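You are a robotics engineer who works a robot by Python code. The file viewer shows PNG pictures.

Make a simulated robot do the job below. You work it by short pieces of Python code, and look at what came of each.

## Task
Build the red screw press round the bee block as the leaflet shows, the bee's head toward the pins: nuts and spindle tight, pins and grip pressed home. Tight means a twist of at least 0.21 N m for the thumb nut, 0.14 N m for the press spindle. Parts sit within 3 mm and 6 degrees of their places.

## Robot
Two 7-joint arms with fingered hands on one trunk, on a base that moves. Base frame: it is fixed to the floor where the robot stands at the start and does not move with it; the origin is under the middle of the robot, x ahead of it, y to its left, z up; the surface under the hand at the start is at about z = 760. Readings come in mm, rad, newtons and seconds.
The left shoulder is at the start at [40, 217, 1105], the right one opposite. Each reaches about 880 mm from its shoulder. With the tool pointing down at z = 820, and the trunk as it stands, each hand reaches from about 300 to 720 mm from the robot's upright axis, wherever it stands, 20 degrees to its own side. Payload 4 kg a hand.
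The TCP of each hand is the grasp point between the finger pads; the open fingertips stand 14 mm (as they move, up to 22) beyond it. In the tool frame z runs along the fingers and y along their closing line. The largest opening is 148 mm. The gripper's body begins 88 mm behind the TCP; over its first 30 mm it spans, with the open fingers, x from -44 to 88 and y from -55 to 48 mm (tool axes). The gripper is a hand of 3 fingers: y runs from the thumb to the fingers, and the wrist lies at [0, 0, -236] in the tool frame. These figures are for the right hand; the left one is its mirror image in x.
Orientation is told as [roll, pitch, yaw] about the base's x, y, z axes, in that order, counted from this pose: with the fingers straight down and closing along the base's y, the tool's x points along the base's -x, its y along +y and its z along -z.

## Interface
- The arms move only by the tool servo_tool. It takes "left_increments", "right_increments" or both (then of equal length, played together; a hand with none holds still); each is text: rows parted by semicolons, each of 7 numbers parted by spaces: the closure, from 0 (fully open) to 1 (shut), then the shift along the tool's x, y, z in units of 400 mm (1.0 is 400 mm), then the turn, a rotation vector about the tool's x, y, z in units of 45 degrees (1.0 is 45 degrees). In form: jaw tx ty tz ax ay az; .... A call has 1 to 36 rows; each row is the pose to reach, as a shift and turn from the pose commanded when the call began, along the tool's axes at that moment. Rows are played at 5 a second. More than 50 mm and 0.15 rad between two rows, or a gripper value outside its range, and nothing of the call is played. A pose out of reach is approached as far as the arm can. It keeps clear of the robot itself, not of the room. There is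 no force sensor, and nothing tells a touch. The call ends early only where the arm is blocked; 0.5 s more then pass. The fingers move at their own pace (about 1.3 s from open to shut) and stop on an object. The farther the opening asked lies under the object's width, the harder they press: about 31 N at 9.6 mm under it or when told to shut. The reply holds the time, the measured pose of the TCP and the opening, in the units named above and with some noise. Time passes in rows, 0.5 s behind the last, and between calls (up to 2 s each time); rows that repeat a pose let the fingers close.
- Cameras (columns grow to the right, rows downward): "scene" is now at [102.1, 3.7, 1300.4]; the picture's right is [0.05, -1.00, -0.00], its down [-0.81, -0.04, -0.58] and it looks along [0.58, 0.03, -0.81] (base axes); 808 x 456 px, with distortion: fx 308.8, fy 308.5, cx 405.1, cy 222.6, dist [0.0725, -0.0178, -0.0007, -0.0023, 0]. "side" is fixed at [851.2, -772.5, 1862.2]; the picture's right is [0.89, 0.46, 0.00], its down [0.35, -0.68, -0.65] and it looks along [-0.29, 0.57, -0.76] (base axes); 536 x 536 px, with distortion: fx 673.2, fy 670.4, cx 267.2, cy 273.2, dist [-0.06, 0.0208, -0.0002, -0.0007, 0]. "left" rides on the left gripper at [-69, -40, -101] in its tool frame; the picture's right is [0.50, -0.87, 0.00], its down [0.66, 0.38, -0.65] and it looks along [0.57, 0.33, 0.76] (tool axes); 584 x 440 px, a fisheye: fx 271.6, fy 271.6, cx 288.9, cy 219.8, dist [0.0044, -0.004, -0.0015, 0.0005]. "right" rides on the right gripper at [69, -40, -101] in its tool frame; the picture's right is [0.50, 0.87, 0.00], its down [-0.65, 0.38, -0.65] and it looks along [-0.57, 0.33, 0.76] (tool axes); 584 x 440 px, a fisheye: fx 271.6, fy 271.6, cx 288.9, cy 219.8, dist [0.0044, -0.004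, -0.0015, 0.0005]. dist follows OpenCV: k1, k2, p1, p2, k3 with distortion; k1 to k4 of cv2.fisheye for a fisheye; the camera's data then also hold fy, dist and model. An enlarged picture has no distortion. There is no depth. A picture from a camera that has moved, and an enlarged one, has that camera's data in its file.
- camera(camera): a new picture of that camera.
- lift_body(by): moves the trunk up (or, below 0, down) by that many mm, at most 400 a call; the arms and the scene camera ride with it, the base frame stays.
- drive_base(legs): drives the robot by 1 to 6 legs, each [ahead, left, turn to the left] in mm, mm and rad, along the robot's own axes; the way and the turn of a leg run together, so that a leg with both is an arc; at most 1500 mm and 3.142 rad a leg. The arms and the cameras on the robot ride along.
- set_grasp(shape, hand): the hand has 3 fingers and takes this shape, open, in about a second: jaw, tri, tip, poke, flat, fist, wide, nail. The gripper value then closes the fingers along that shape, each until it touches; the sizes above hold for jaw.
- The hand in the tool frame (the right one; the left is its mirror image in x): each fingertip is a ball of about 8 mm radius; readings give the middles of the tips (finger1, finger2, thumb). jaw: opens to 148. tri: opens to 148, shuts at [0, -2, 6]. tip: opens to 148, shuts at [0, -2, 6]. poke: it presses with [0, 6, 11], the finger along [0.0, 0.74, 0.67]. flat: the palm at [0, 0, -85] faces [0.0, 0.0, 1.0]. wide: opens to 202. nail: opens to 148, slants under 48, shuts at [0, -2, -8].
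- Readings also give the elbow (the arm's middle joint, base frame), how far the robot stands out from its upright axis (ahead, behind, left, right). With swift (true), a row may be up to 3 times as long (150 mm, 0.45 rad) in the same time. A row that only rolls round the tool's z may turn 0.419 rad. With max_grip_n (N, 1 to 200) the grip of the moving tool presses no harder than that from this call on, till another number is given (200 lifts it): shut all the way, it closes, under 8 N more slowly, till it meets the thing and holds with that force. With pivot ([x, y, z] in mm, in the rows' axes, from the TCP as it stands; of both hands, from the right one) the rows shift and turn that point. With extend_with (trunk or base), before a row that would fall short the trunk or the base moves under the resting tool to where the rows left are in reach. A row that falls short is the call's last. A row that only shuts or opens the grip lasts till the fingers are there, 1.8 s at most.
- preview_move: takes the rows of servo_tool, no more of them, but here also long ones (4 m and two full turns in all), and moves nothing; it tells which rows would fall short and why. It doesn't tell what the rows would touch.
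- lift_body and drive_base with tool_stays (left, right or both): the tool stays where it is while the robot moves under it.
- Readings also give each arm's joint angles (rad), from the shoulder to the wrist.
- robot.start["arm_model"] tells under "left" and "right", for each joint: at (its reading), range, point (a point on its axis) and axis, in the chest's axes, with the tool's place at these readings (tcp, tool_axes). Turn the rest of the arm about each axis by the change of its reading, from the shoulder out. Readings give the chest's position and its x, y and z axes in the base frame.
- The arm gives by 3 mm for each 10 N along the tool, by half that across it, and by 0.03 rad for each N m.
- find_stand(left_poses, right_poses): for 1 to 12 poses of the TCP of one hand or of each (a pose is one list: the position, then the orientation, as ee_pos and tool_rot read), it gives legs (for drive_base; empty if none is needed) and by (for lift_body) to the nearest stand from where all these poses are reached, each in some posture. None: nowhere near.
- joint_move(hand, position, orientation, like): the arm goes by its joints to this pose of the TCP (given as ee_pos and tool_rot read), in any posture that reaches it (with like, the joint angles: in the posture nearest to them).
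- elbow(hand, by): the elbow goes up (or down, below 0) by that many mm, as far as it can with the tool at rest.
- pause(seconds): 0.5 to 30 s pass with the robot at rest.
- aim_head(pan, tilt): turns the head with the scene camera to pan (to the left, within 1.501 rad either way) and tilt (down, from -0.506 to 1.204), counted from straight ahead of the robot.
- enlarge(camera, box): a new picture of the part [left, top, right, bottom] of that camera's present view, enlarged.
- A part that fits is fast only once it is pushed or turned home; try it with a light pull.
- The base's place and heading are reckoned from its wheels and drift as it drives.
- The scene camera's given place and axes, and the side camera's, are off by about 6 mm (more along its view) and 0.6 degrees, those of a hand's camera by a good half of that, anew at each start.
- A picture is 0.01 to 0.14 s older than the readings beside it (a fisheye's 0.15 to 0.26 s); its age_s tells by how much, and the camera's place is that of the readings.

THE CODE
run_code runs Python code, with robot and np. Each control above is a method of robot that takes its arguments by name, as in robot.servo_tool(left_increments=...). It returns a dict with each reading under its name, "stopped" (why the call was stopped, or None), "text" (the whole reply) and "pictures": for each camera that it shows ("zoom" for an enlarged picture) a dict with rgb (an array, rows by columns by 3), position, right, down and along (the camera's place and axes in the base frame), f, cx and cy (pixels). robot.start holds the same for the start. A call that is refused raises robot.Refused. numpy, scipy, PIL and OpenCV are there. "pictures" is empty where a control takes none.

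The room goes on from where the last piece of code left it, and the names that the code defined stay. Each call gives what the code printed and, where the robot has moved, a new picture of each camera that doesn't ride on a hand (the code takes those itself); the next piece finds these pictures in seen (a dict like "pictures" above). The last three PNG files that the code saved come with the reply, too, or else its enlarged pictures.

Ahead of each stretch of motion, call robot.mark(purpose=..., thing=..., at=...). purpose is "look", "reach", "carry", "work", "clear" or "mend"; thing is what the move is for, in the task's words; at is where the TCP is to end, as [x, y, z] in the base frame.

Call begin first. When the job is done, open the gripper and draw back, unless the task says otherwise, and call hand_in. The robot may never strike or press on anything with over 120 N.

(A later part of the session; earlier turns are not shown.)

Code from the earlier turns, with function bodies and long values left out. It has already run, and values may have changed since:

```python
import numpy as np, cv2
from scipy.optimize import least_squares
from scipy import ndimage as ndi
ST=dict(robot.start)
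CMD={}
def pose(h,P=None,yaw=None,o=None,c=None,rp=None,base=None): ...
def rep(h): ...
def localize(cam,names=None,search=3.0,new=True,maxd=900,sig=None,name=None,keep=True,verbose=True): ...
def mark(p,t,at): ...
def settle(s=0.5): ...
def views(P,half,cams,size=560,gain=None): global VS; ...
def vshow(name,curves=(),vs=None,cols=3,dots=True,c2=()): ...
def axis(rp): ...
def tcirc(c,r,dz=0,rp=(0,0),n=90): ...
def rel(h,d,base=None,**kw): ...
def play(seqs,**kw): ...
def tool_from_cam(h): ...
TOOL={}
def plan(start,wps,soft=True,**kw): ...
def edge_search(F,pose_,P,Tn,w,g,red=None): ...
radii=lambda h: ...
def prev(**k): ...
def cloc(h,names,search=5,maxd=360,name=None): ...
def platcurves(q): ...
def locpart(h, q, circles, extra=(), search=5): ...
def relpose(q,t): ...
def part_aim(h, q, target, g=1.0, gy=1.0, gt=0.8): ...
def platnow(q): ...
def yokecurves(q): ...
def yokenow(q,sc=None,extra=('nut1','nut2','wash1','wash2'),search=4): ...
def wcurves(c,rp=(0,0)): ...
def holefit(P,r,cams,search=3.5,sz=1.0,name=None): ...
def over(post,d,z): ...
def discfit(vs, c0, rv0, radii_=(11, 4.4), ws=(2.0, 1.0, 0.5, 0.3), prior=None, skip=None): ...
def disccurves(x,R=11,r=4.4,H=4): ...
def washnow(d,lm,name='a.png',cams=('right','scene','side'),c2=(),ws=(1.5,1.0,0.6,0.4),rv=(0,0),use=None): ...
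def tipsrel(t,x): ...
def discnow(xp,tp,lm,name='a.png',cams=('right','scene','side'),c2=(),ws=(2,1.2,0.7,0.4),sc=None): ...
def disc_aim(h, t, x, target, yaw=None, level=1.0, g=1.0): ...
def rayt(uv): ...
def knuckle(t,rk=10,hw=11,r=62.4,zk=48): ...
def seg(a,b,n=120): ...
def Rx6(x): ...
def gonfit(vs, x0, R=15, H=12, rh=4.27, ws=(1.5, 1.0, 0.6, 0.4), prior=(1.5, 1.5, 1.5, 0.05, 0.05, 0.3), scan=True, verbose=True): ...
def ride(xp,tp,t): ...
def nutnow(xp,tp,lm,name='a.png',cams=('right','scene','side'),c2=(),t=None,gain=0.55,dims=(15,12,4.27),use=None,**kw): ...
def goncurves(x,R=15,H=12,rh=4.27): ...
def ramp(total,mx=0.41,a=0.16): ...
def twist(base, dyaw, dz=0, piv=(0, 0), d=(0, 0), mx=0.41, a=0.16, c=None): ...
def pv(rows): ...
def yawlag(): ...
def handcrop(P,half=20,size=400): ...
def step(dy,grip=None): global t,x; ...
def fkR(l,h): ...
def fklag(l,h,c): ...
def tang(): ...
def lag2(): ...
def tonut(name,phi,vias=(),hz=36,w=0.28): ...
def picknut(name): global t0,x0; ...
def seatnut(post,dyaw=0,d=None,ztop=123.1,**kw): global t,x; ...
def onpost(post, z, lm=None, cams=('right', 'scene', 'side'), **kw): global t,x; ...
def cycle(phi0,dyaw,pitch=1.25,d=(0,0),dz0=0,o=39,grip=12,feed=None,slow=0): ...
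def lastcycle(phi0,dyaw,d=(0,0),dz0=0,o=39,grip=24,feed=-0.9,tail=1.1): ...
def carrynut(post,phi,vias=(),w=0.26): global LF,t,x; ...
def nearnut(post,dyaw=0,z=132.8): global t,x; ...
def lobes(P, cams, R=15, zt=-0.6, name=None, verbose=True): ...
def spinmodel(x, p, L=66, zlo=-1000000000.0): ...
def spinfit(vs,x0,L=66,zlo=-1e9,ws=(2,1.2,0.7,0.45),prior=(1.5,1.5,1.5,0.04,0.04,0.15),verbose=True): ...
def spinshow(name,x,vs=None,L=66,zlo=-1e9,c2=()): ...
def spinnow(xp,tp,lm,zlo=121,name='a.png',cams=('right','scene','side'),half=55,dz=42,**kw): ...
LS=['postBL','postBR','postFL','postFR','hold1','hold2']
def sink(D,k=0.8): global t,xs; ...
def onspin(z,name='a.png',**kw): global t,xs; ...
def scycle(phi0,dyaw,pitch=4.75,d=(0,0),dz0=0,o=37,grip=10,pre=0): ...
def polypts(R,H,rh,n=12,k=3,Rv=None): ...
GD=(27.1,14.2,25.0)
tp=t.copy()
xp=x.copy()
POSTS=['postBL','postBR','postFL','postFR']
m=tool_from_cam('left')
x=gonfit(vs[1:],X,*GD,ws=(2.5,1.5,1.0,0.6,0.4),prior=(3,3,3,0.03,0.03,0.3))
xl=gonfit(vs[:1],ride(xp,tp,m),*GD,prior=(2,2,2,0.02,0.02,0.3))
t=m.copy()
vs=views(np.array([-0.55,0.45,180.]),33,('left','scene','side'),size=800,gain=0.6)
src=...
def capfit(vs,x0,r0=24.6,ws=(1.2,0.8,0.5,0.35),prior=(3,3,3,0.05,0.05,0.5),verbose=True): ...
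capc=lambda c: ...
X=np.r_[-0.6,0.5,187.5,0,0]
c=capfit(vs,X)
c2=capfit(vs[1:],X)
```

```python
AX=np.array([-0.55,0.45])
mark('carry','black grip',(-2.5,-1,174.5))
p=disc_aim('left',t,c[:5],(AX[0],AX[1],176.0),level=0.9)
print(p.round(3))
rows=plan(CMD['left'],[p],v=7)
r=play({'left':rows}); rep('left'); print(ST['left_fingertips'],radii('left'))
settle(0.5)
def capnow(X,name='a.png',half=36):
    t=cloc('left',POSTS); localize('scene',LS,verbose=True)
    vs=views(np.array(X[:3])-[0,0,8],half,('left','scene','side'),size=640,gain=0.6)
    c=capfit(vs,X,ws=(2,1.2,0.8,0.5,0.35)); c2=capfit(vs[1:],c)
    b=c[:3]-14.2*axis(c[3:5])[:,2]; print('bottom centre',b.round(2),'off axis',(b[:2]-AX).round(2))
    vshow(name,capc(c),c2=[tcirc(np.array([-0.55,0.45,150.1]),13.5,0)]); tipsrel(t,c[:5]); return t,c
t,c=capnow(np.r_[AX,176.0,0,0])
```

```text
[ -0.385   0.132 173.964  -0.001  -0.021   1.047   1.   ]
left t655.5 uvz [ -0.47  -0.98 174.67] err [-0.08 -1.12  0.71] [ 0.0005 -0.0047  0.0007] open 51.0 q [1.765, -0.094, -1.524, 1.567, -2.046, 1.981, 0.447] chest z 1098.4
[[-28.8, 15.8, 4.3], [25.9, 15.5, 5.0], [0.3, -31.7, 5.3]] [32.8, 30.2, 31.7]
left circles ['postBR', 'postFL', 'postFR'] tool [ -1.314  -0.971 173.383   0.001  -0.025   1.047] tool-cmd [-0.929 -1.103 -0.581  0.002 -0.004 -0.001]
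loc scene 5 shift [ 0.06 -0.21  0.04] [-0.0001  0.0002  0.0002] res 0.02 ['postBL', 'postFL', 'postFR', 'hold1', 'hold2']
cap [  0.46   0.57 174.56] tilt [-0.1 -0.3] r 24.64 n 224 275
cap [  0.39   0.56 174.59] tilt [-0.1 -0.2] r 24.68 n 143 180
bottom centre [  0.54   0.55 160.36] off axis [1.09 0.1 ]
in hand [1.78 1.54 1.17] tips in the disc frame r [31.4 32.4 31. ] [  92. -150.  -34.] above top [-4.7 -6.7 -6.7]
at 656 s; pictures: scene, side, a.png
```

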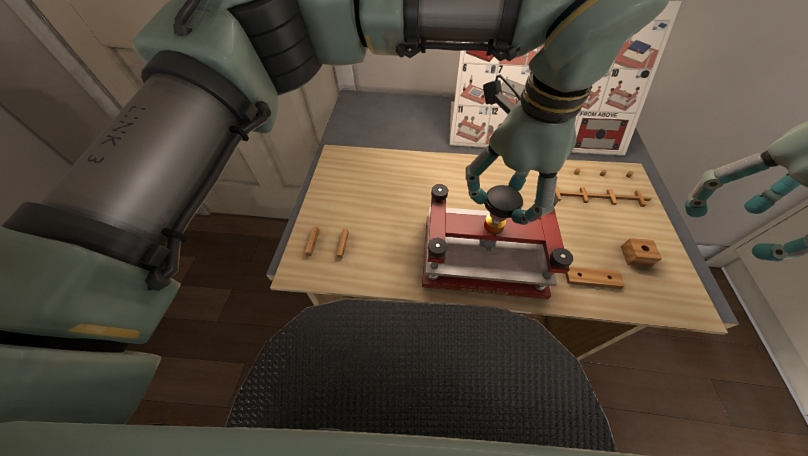

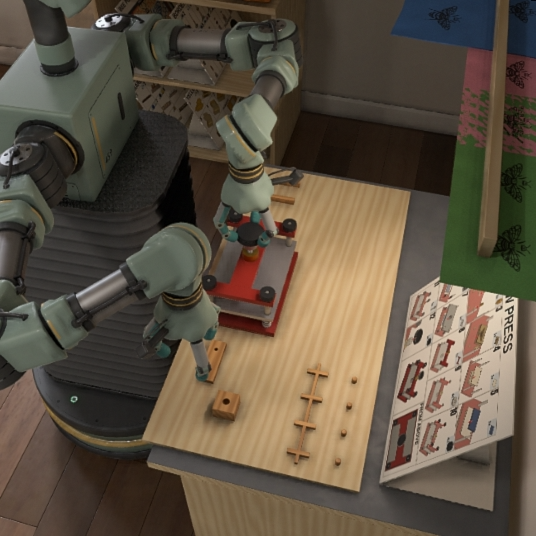

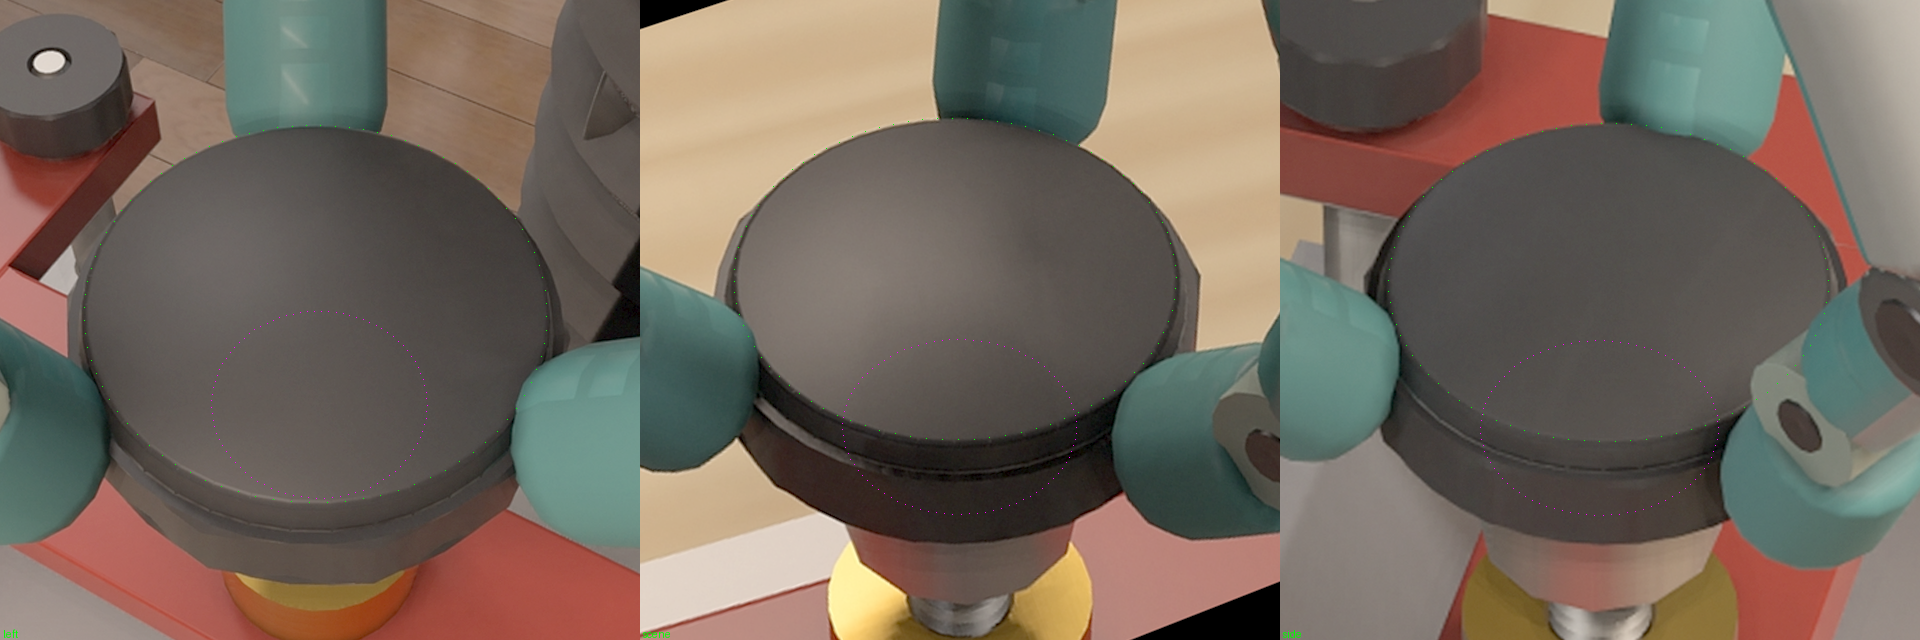

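```python
mark('work','black grip',(-2.3,-1.1,168.4))
b=rel('left',(-1.1,-0.1,0)); rows=[b.copy()]
for dz in (0.3,1.0,2.2,3.5,4.6,5.0):
    p=b.copy(); p[2]-=dz; rows.append(p)
r=play({'left':rows}); rep('left'); print(ST['left_fingertips'],radii('left'))
settle(0.5)
t,c=capnow(np.r_[AX,170.0,0,0])
```

```text
left t657.4 uvz [ -1.3   -1.92 169.27] err [ 0.18 -1.95  0.31] [ 0.0005 -0.0047  0.0007] open 51.8 q [1.754, -0.094, -1.527, 1.576, -2.051, 1.974, 0.459] chest z 1098.4
[[-27.5, 15.8, 4.5], [26.9, 13.8, 5.8], [0.5, -33.4, 4.3]] [31.7, 30.2, 33.4]
left circles ['postBR', 'postFR'] tool [ -2.941  -1.264 167.97    0.001  -0.025   1.046] tool-cmd [-1.456 -1.296 -0.994  0.001 -0.003 -0.001]
loc scene 5 shift [ 0.16 -0.25  0.04] [-0.0001  0.0003  0.0003] res 0.03 ['postBL', 'postFL', 'postFR', 'hold1', 'hold2']
cap [ -0.94  -0.05 169.46] tilt [ 0.2 -0.8] r 24.63 n 222 276
cap [ -1.04  -0.1  169.54] tilt [ 0.  -0.6] r 24.67 n 141 184
bottom centre [ -0.75  -0.01 155.26] off axis [-0.2  -0.46]
in hand [2.   1.22 1.49] tips in the disc frame r [30.6 32.5 32.3] [  94. -148.  -34.] above top [-5.4 -7.5 -6.1]
at 658 s; pictures: scene, side, a.png
```

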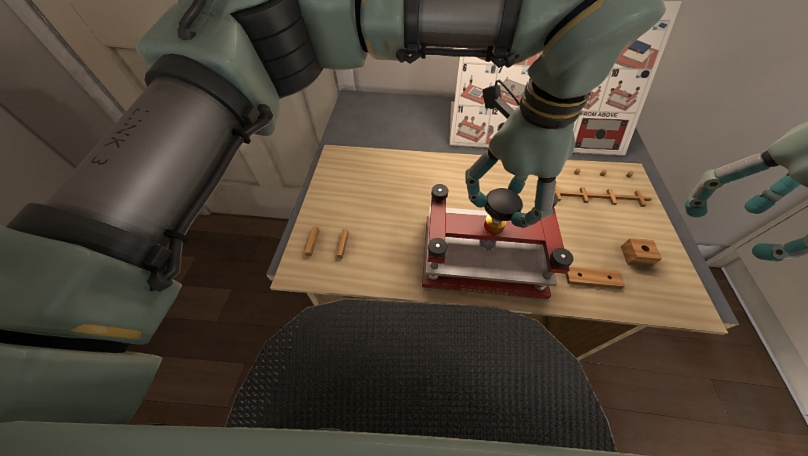

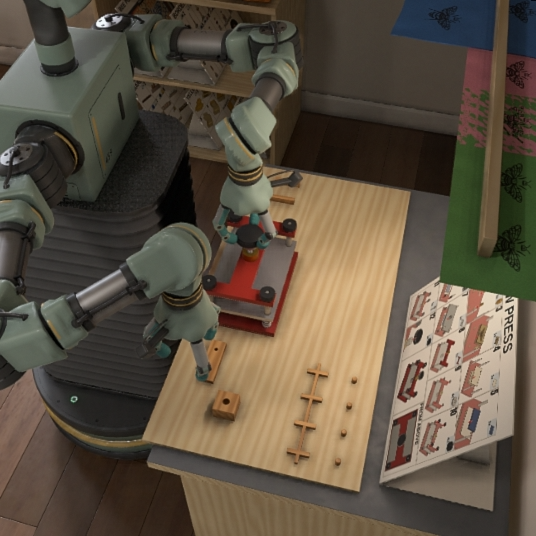

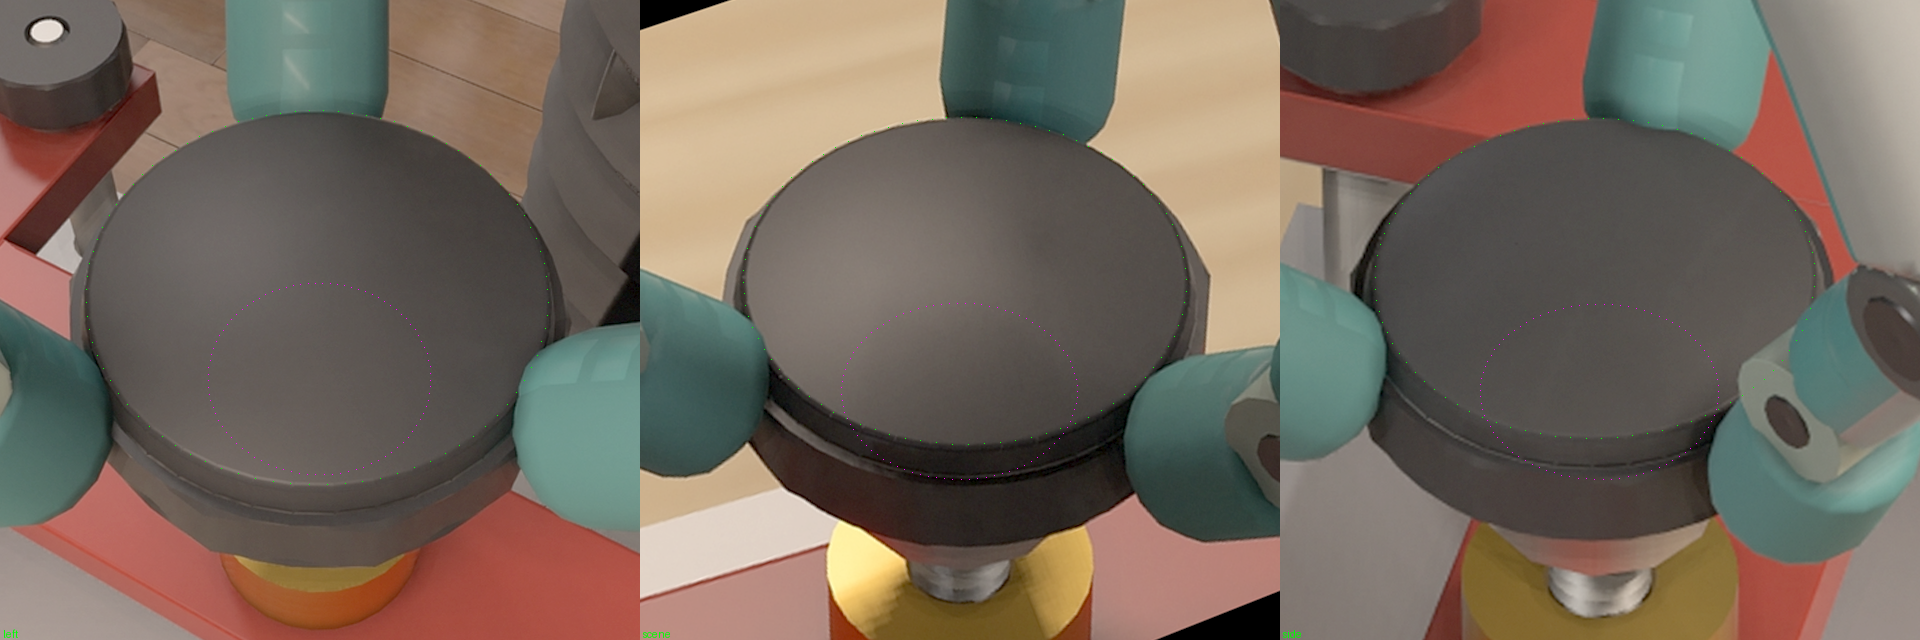

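```python
mark('work','black grip',(-2.6,-0.9,162.8))
b=CMD['left'].copy(); rows=[]
for dz in (1,2.5,4,5.5,7,8,8.3):
    p=b.copy(); p[2]-=dz; p[:2]+=np.array([0.2,0.4])*min(1,dz/2.5); rows.append(p)
r=play({'left':rows}); rep('left'); print(ST['left_fingertips'],radii('left'))
settle(0.5)
t,c=capnow(np.r_[AX,165.0,0,0])
```

```text
left t659.5 uvz [  0.13  -0.61 163.57] err [ 1.42 -1.04  2.91] [-0.0015 -0.0027  0.0007] open 51.9 q [1.744, -0.093, -1.532, 1.58, -2.058, 1.965, 0.464] chest z 1098.5
[[-29.0, 16.3, 5.3], [25.0, 14.0, 4.5], [0.5, -33.4, 4.3]] [33.3, 28.7, 33.4]
left circles ['postBR', 'postFR'] tool [ -2.408  -0.837 162.52   -0.001  -0.02    1.046] tool-cmd [-1.122 -1.269  1.857 -0.001  0.001 -0.001]
loc scene 5 shift [ 0.12 -0.22  0.03] [-0.0001  0.0003  0.0003] res 0.02 ['postBL', 'postFL', 'postFR', 'hold1', 'hold2']
cap [ -0.4    0.37 164.71] tilt [0.3 0.1] r 24.64 n 212 284
cap [ -0.56   0.25 164.87] tilt [0.2 0.2] r 24.67 n 143 183
bottom centre [ -0.42   0.45 150.51] off axis [ 0.13 -0.  ]
in hand [2.01 1.21 2.19] tips in the disc frame r [32.1 30.9 32.4] [  93. -149.  -34.] above top [-7.1 -7.2 -6.3]
at 660 s; pictures: scene, side, a.png
```

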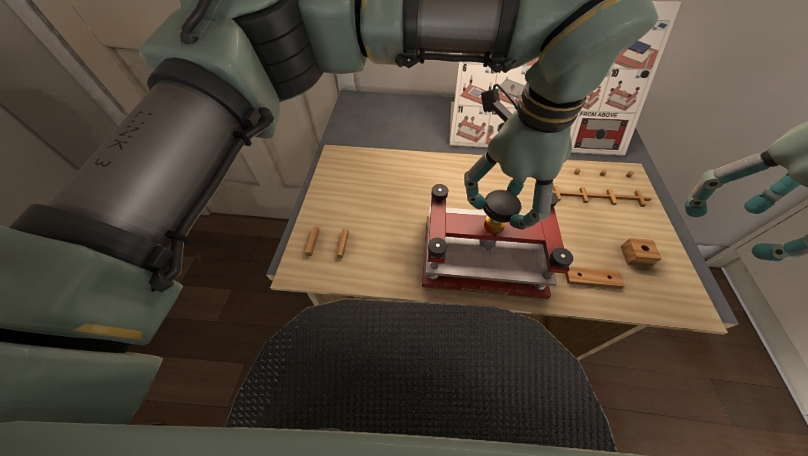

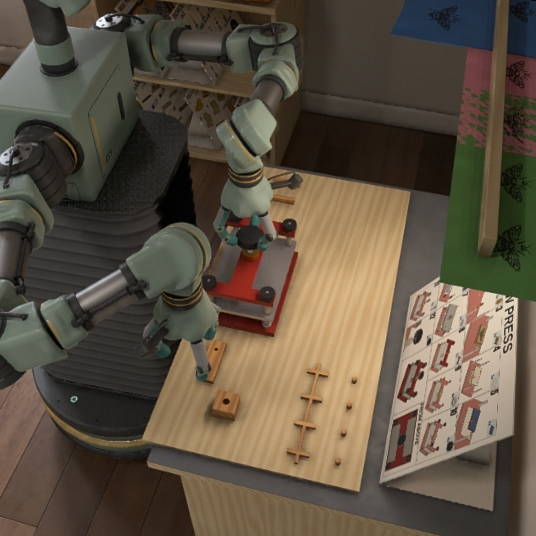

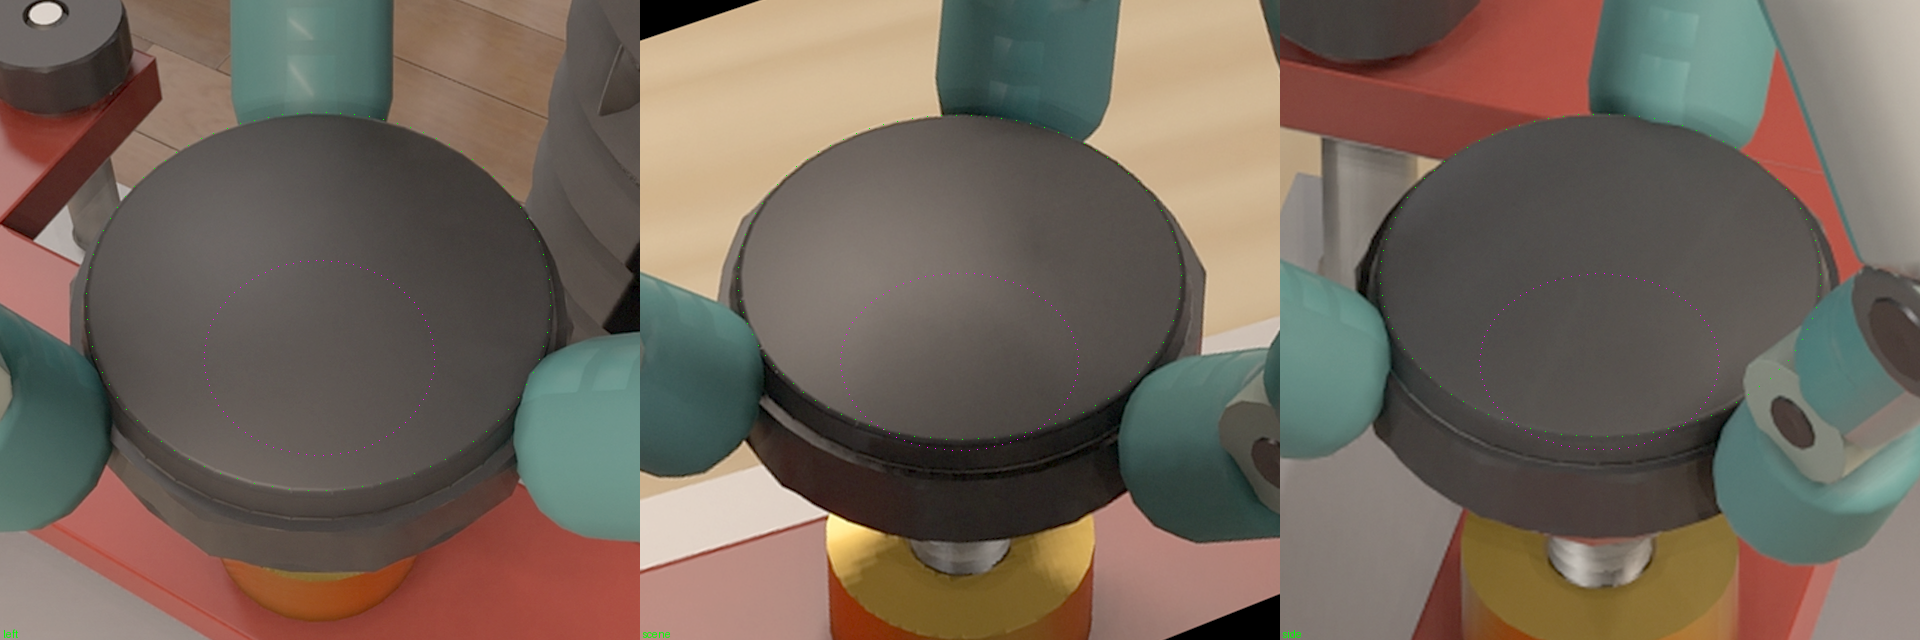

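```python
mark('work','black grip',(-2.5,-0.9,161.5))
b=CMD['left'].copy(); rows=[]
for dz in (1.2,2.8,4.4,6,7,7):
    p=b.copy(); p[2]-=dz; rows.append(p)
r=play({'left':rows}); rep('left'); print(ST['left_fingertips'],radii('left'))
t,c=capnow(np.r_[AX,164.5,0,0])
```

```text
left t661.5 uvz [ -1.51  -0.64 163.07] err [-0.23 -1.07  9.41] [-0.0045  0.0003  0.0017] open 52.4 q [1.74, -0.093, -1.534, 1.58, -2.061, 1.96, 0.468] chest z 1097.4
[[-29.0, 16.3, 5.3], [26.4, 15.5, 4.7], [0.5, -33.4, 4.3]] [33.3, 30.6, 33.4]
left circles ['postBR', 'postFL', 'postFR'] tool [ -2.568  -0.966 161.794  -0.005  -0.022   1.048] tool-cmd [-1.282 -1.398  8.13  -0.005 -0.001  0.001]
loc scene 5 shift [ 0.16 -0.17  0.02] [-0.      0.0003  0.0002] res 0.03 ['postBL', 'postFL', 'postFR', 'hold1', 'hold2']
cap [ -0.46   0.2  164.83] tilt [0.3 0.1] r 24.64 n 241 287
cap [ -0.54   0.16 164.88] tilt [0.3 0.2] r 24.65 n 147 192
bottom centre [ -0.47   0.28 150.63] off axis [ 0.08 -0.17]
in hand [2.11 1.17 3.03] tips in the disc frame r [32.2 32.9 32.3] [  93. -150.  -34.] above top [-7.9 -8.3 -7. ]
at 662 s; pictures: scene, side, a.png
```

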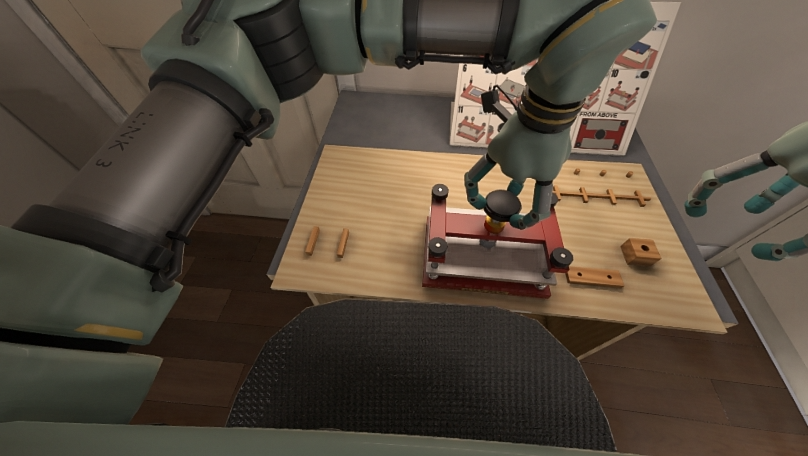

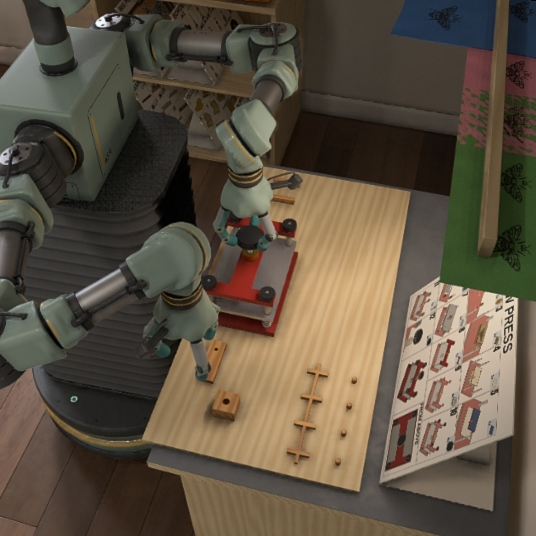

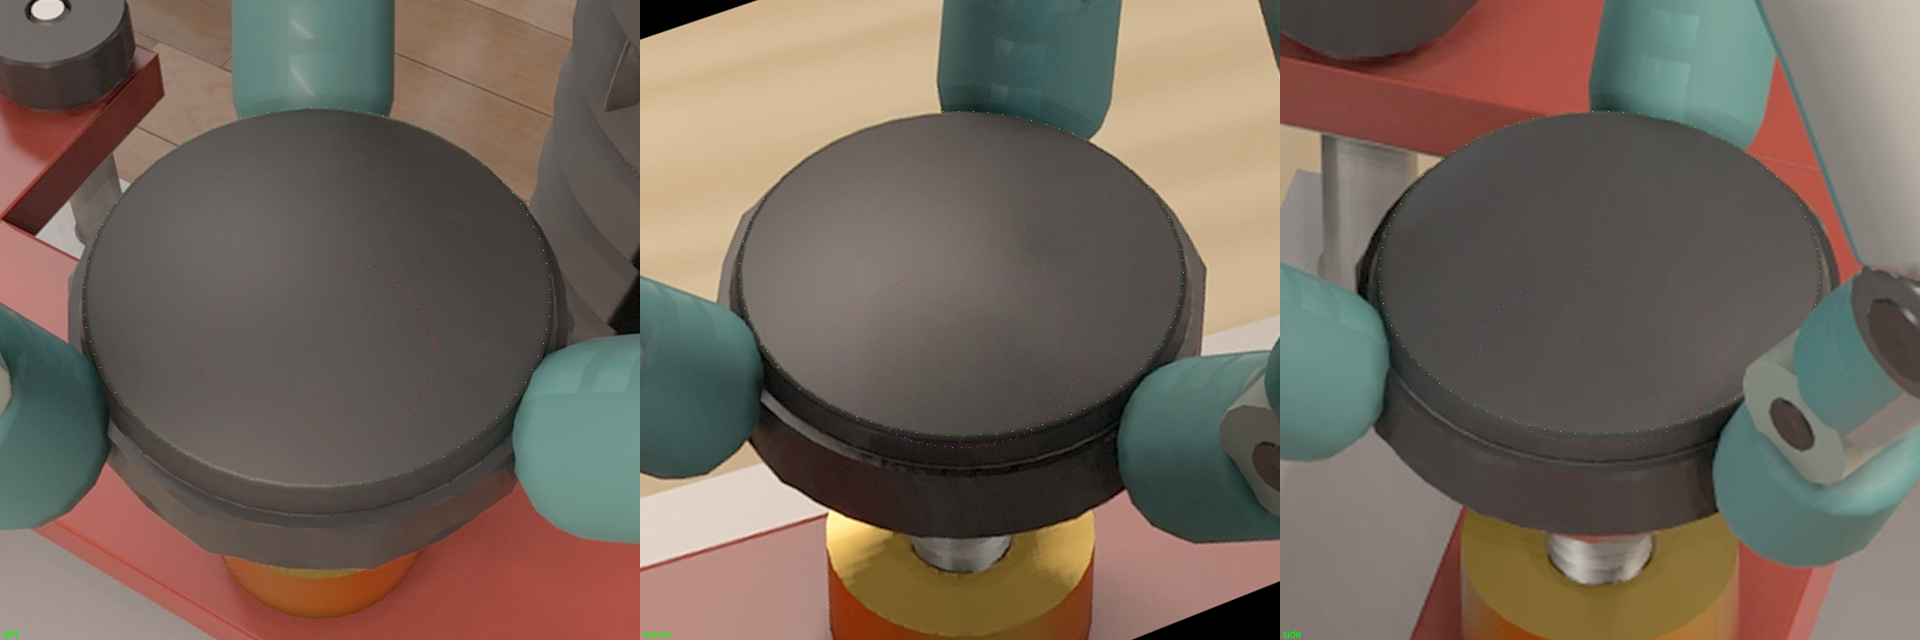

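```python
mark('work','black grip',(-2.5,-0.9,163.5))
b=CMD['left'].copy(); rows=[]
for dz in (2,5,8,10.5,12,12.8,12.8):
    p=b.copy(); p[2]+=dz; rows.append(p)
r=play({'left':rows}); rep('left'); print(ST['left_fingertips'],radii('left'))
t,c=capnow(np.r_[AX,165.2,0,0])
```

```text
left t663.0 uvz [ -1.12  -0.73 166.17] err [ 0.16 -1.16 -0.29] [ 0.0005 -0.0037 -0.0013] open 51.7 q [1.749, -0.093, -1.534, 1.58, -2.051, 1.965, 0.461] chest z 1097.9
[[-27.8, 16.1, 5.3], [26.1, 15.1, 4.6], [0.5, -33.4, 4.3]] [32.1, 30.2, 33.4]
left circles ['postBR', 'postFR'] tool [ -2.591  -0.898 163.61    0.002  -0.026   1.046] tool-cmd [-1.305 -1.33  -2.854  0.002 -0.005 -0.001]
loc scene 5 shift [ 0.21 -0.23  0.06] [-0.      0.0004  0.0002] res 0.02 ['postBL', 'postFL', 'postFR', 'hold1', 'hold2']
cap [ -0.52   0.37 164.89] tilt [0.1 0. ] r 24.63 n 228 283
cap [ -0.46   0.42 164.86] tilt [-0.   0.2] r 24.67 n 139 180
bottom centre [ -0.53   0.39 150.69] off axis [ 0.02 -0.06]
in hand [2.07 1.27 1.28] tips in the disc frame r [31.  32.5 32.3] [  94. -150.  -35.] above top [-5.9 -6.5 -5.6]
at 663 s; pictures: scene, side, a.png
```

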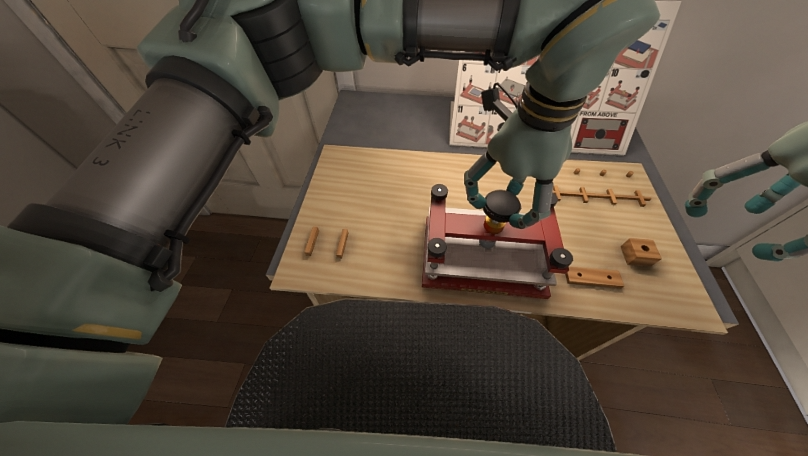

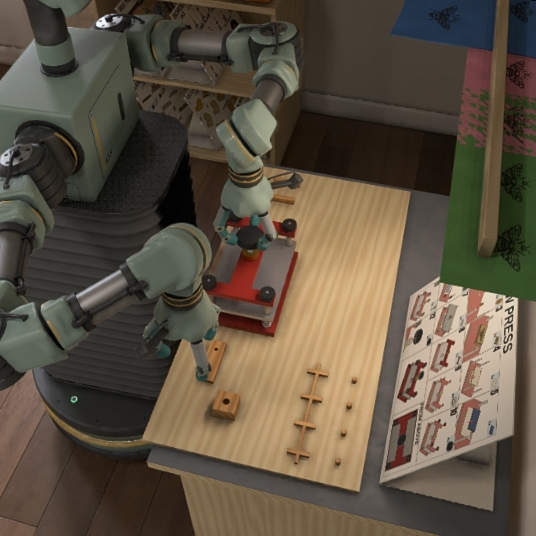

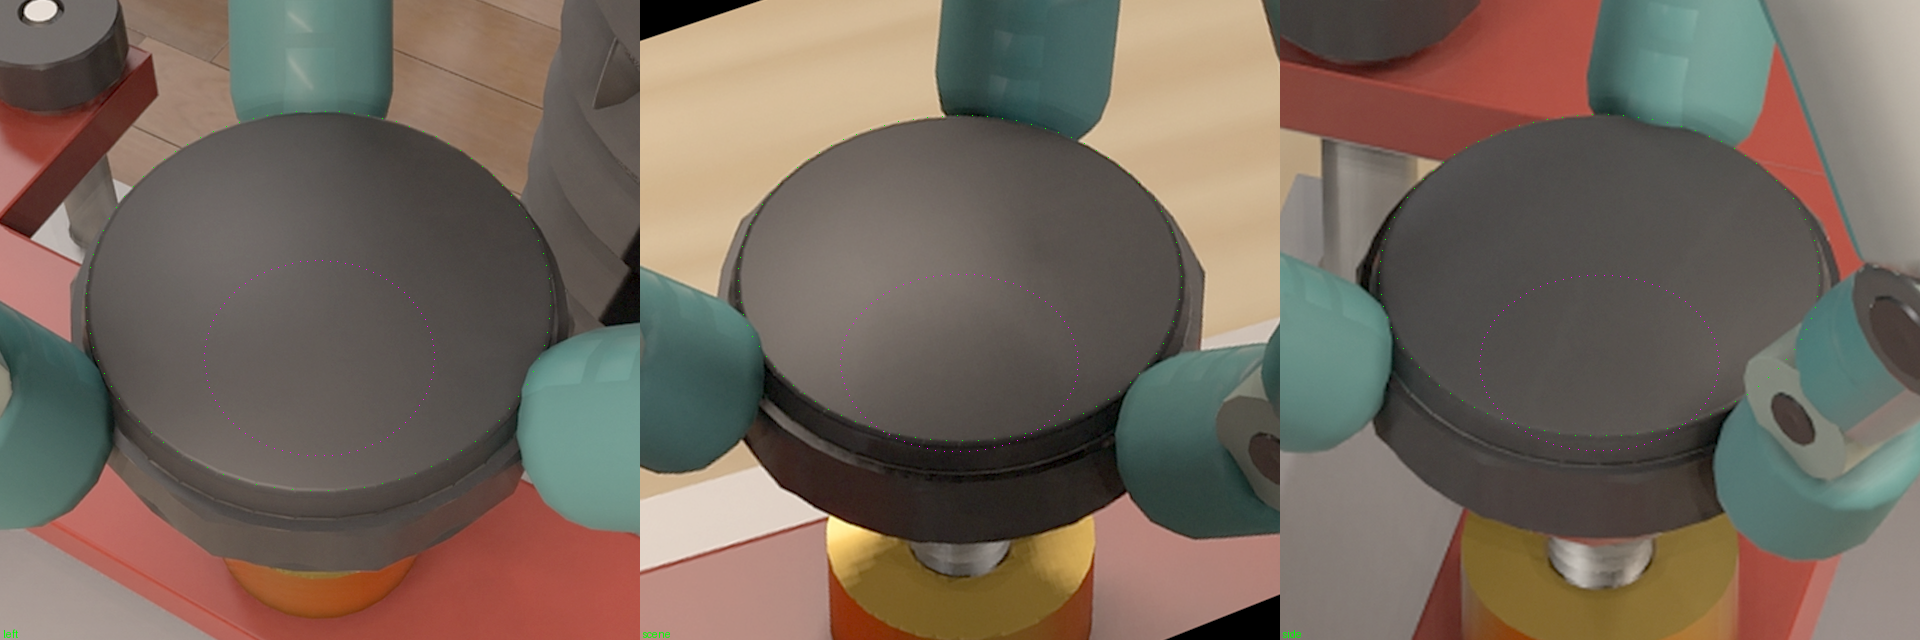

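```python
b=CMD['left'].copy(); rows=[]
for dz in (0.8,1.5,1.5):
    p=b.copy(); p[2]+=dz; rows.append(p)
r=play({'left':rows}); rep('left'); print(ST['left_fingertips'],radii('left'))
t,c=capnow(np.r_[AX,165.2,0,0])
```

```text
left t663.7 uvz [ -0.92  -1.18 165.47] err [ 0.36 -1.62 -2.49] [ 0.0005 -0.0037 -0.0013] open 51.6 q [1.751, -0.093, -1.534, 1.58, -2.049, 1.967, 0.461] chest z 1097.9
[[-27.8, 16.1, 5.3], [26.1, 15.1, 4.6], [0.5, -33.4, 4.3]] [32.1, 30.2, 33.4]
left circles ['postBR', 'postFR'] tool [ -2.336  -0.727 163.969   0.002  -0.025   1.044] tool-cmd [-1.05  -1.159 -3.995  0.003 -0.004 -0.003]
loc scene 5 shift [ 0.15 -0.3   0.05] [0.     0.0002 0.0002] res 0.02 ['postBL', 'postFL', 'postFR', 'hold1', 'hold2']
cap [ -0.39   0.42 164.81] tilt [0.1 0. ] r 24.64 n 222 272
cap [ -0.47   0.41 164.86] tilt [-0.   0.2] r 24.67 n 136 176
bottom centre [ -0.4    0.44 150.61] off axis [ 0.15 -0.01]
in hand [1.94 1.15 0.84] tips in the disc frame r [31.1 32.3 32.4] [  93. -150.  -34.] above top [-5.4 -6.1 -5.2]
at 664 s; pictures: scene, side, a.png
```

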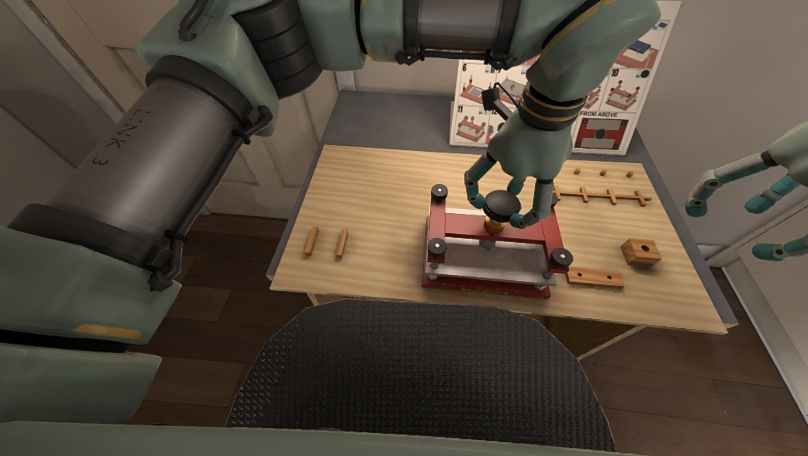

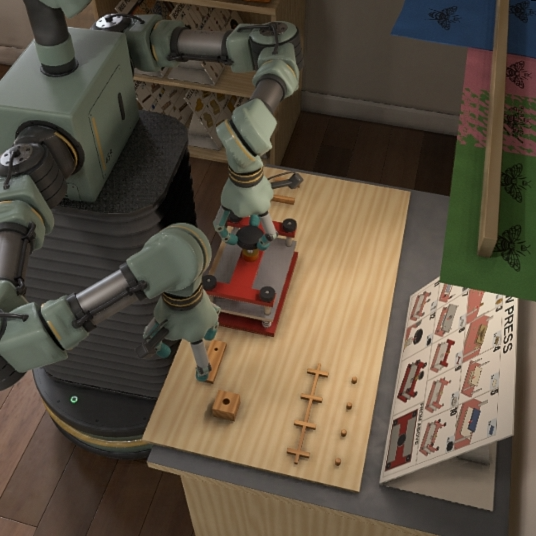

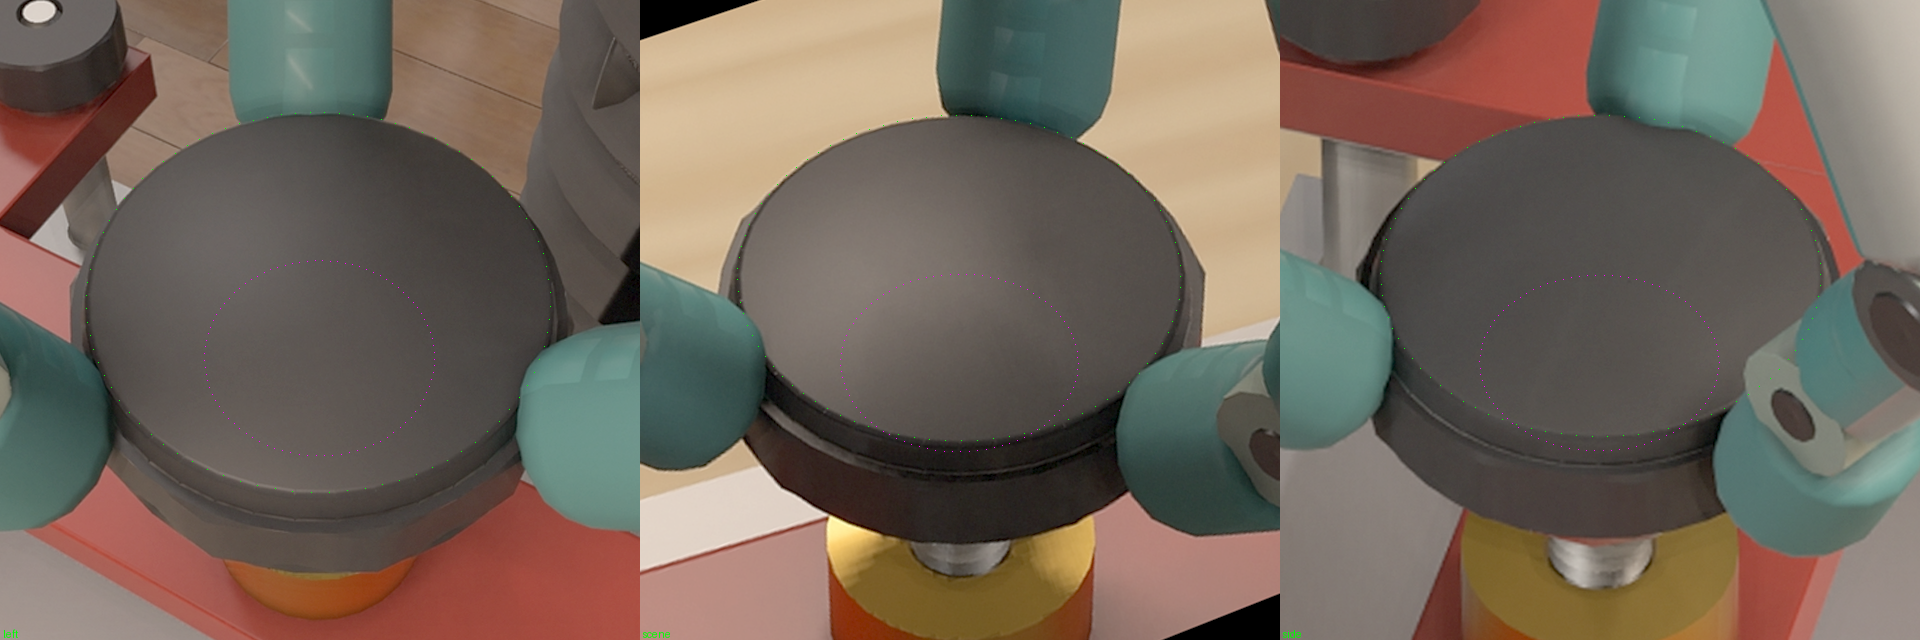

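```python
mark('clear','black grip',(10,290,200))
p0=rel('left',(0,0,-3.8)); p1=pose('left',base=p0,o=80)
pa=pose('left',(-1,10,212),base=p1,rp=(0,0)); pb=pose('left',(10,290,200),base=pa,o=85)
rows=[p0,p1]+plan(p1,[pa,pb],v=42,rnd=18)
for r_ in rows: print(r_.round(2))
prev(left=rows)
```

```text
[ -1.29   0.43 164.16  -0.    -0.02   1.05   1.  ]
[ -1.29   0.43 164.16  -0.    -0.02   1.05   0.46]
[ -1.21   3.09 177.43  -0.    -0.02   1.05   0.46]
[ -0.98  10.   203.44  -0.    -0.     1.05   0.46]
[  0.46  47.16 210.41   0.     0.     1.05   0.45]
[  2.02  86.89 208.7    0.     0.     1.05   0.45]
[  3.58 126.62 207.     0.     0.     1.05   0.45]
[  5.14 166.36 205.3    0.     0.     1.05   0.44]
[  6.7  206.09 203.6    0.     0.     1.05   0.44]
[  8.16 243.28 202.     0.     0.     1.05   0.43]
[  9.2  269.66 200.87   0.     0.     1.05   0.43]
[  9.81 285.23 200.2    0.     0.     1.05   0.43]
[  9.99 289.75 200.01   0.     0.     1.05   0.43]
[ 10.   290.   200.     0.     0.     1.05   0.43]
rows {'left': 14} ok
at 664 s; pictures: scene, side
```

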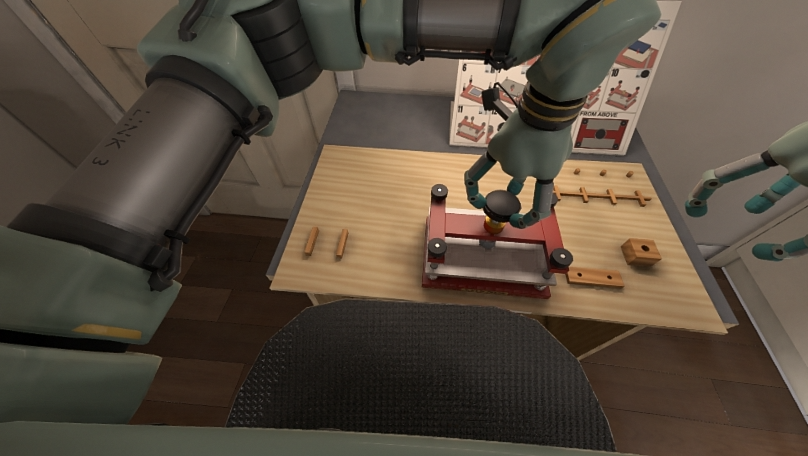

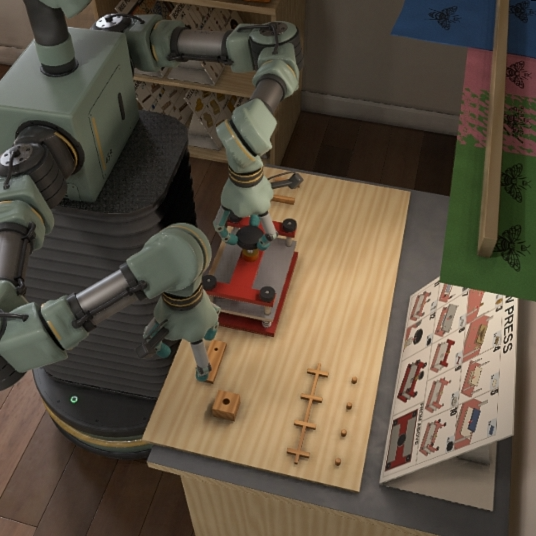

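```python
r=play({'left':rows}); rep('left'); rep('right')
localize('scene',LS,verbose=True)
vs=views(np.array([-0.55,0.45,157.]),36,('scene','side'),size=640,gain=0.6)
c=capfit(vs,np.r_[AX,164.8,0,0])
vshow('a.png',capc(c))
vs=views(np.array([0,0,70.]),150,('scene','side','right','left'),size=900,gain=0.7)
vshow('b.png',[],cols=2)
```

```text
left t667.6 uvz [  9.65 285.97 202.87] err [-0.35 -4.03  2.87] [-0.003  -0.002  -0.0013] open 83.2 q [1.854, 0.689, -1.566, 2.014, -1.969, 2.012, 0.098] chest z 1098.5
right t667.6 uvz [ -18.45 -291.74  183.27] err [ 1.55 -1.74 -1.73] [ 0.006   0.001  -0.0052] open 68.8 q [1.784, 1.353, -1.492, 2.039, -2.211, 2.264, 0.815] chest z 1098.5
loc scene 6 shift [ 0.2  -0.18 -0.02] [-0.0001  0.0003  0.0002] res 0.02 ['postBL', 'postBR', 'postFL', 'postFR', 'hold1', 'hold2']
cap [ -0.55   0.23 164.89] tilt [0.2 0.2] r 24.63 n 196 237
at 668 s; pictures: scene, side, a.png, b.png
```

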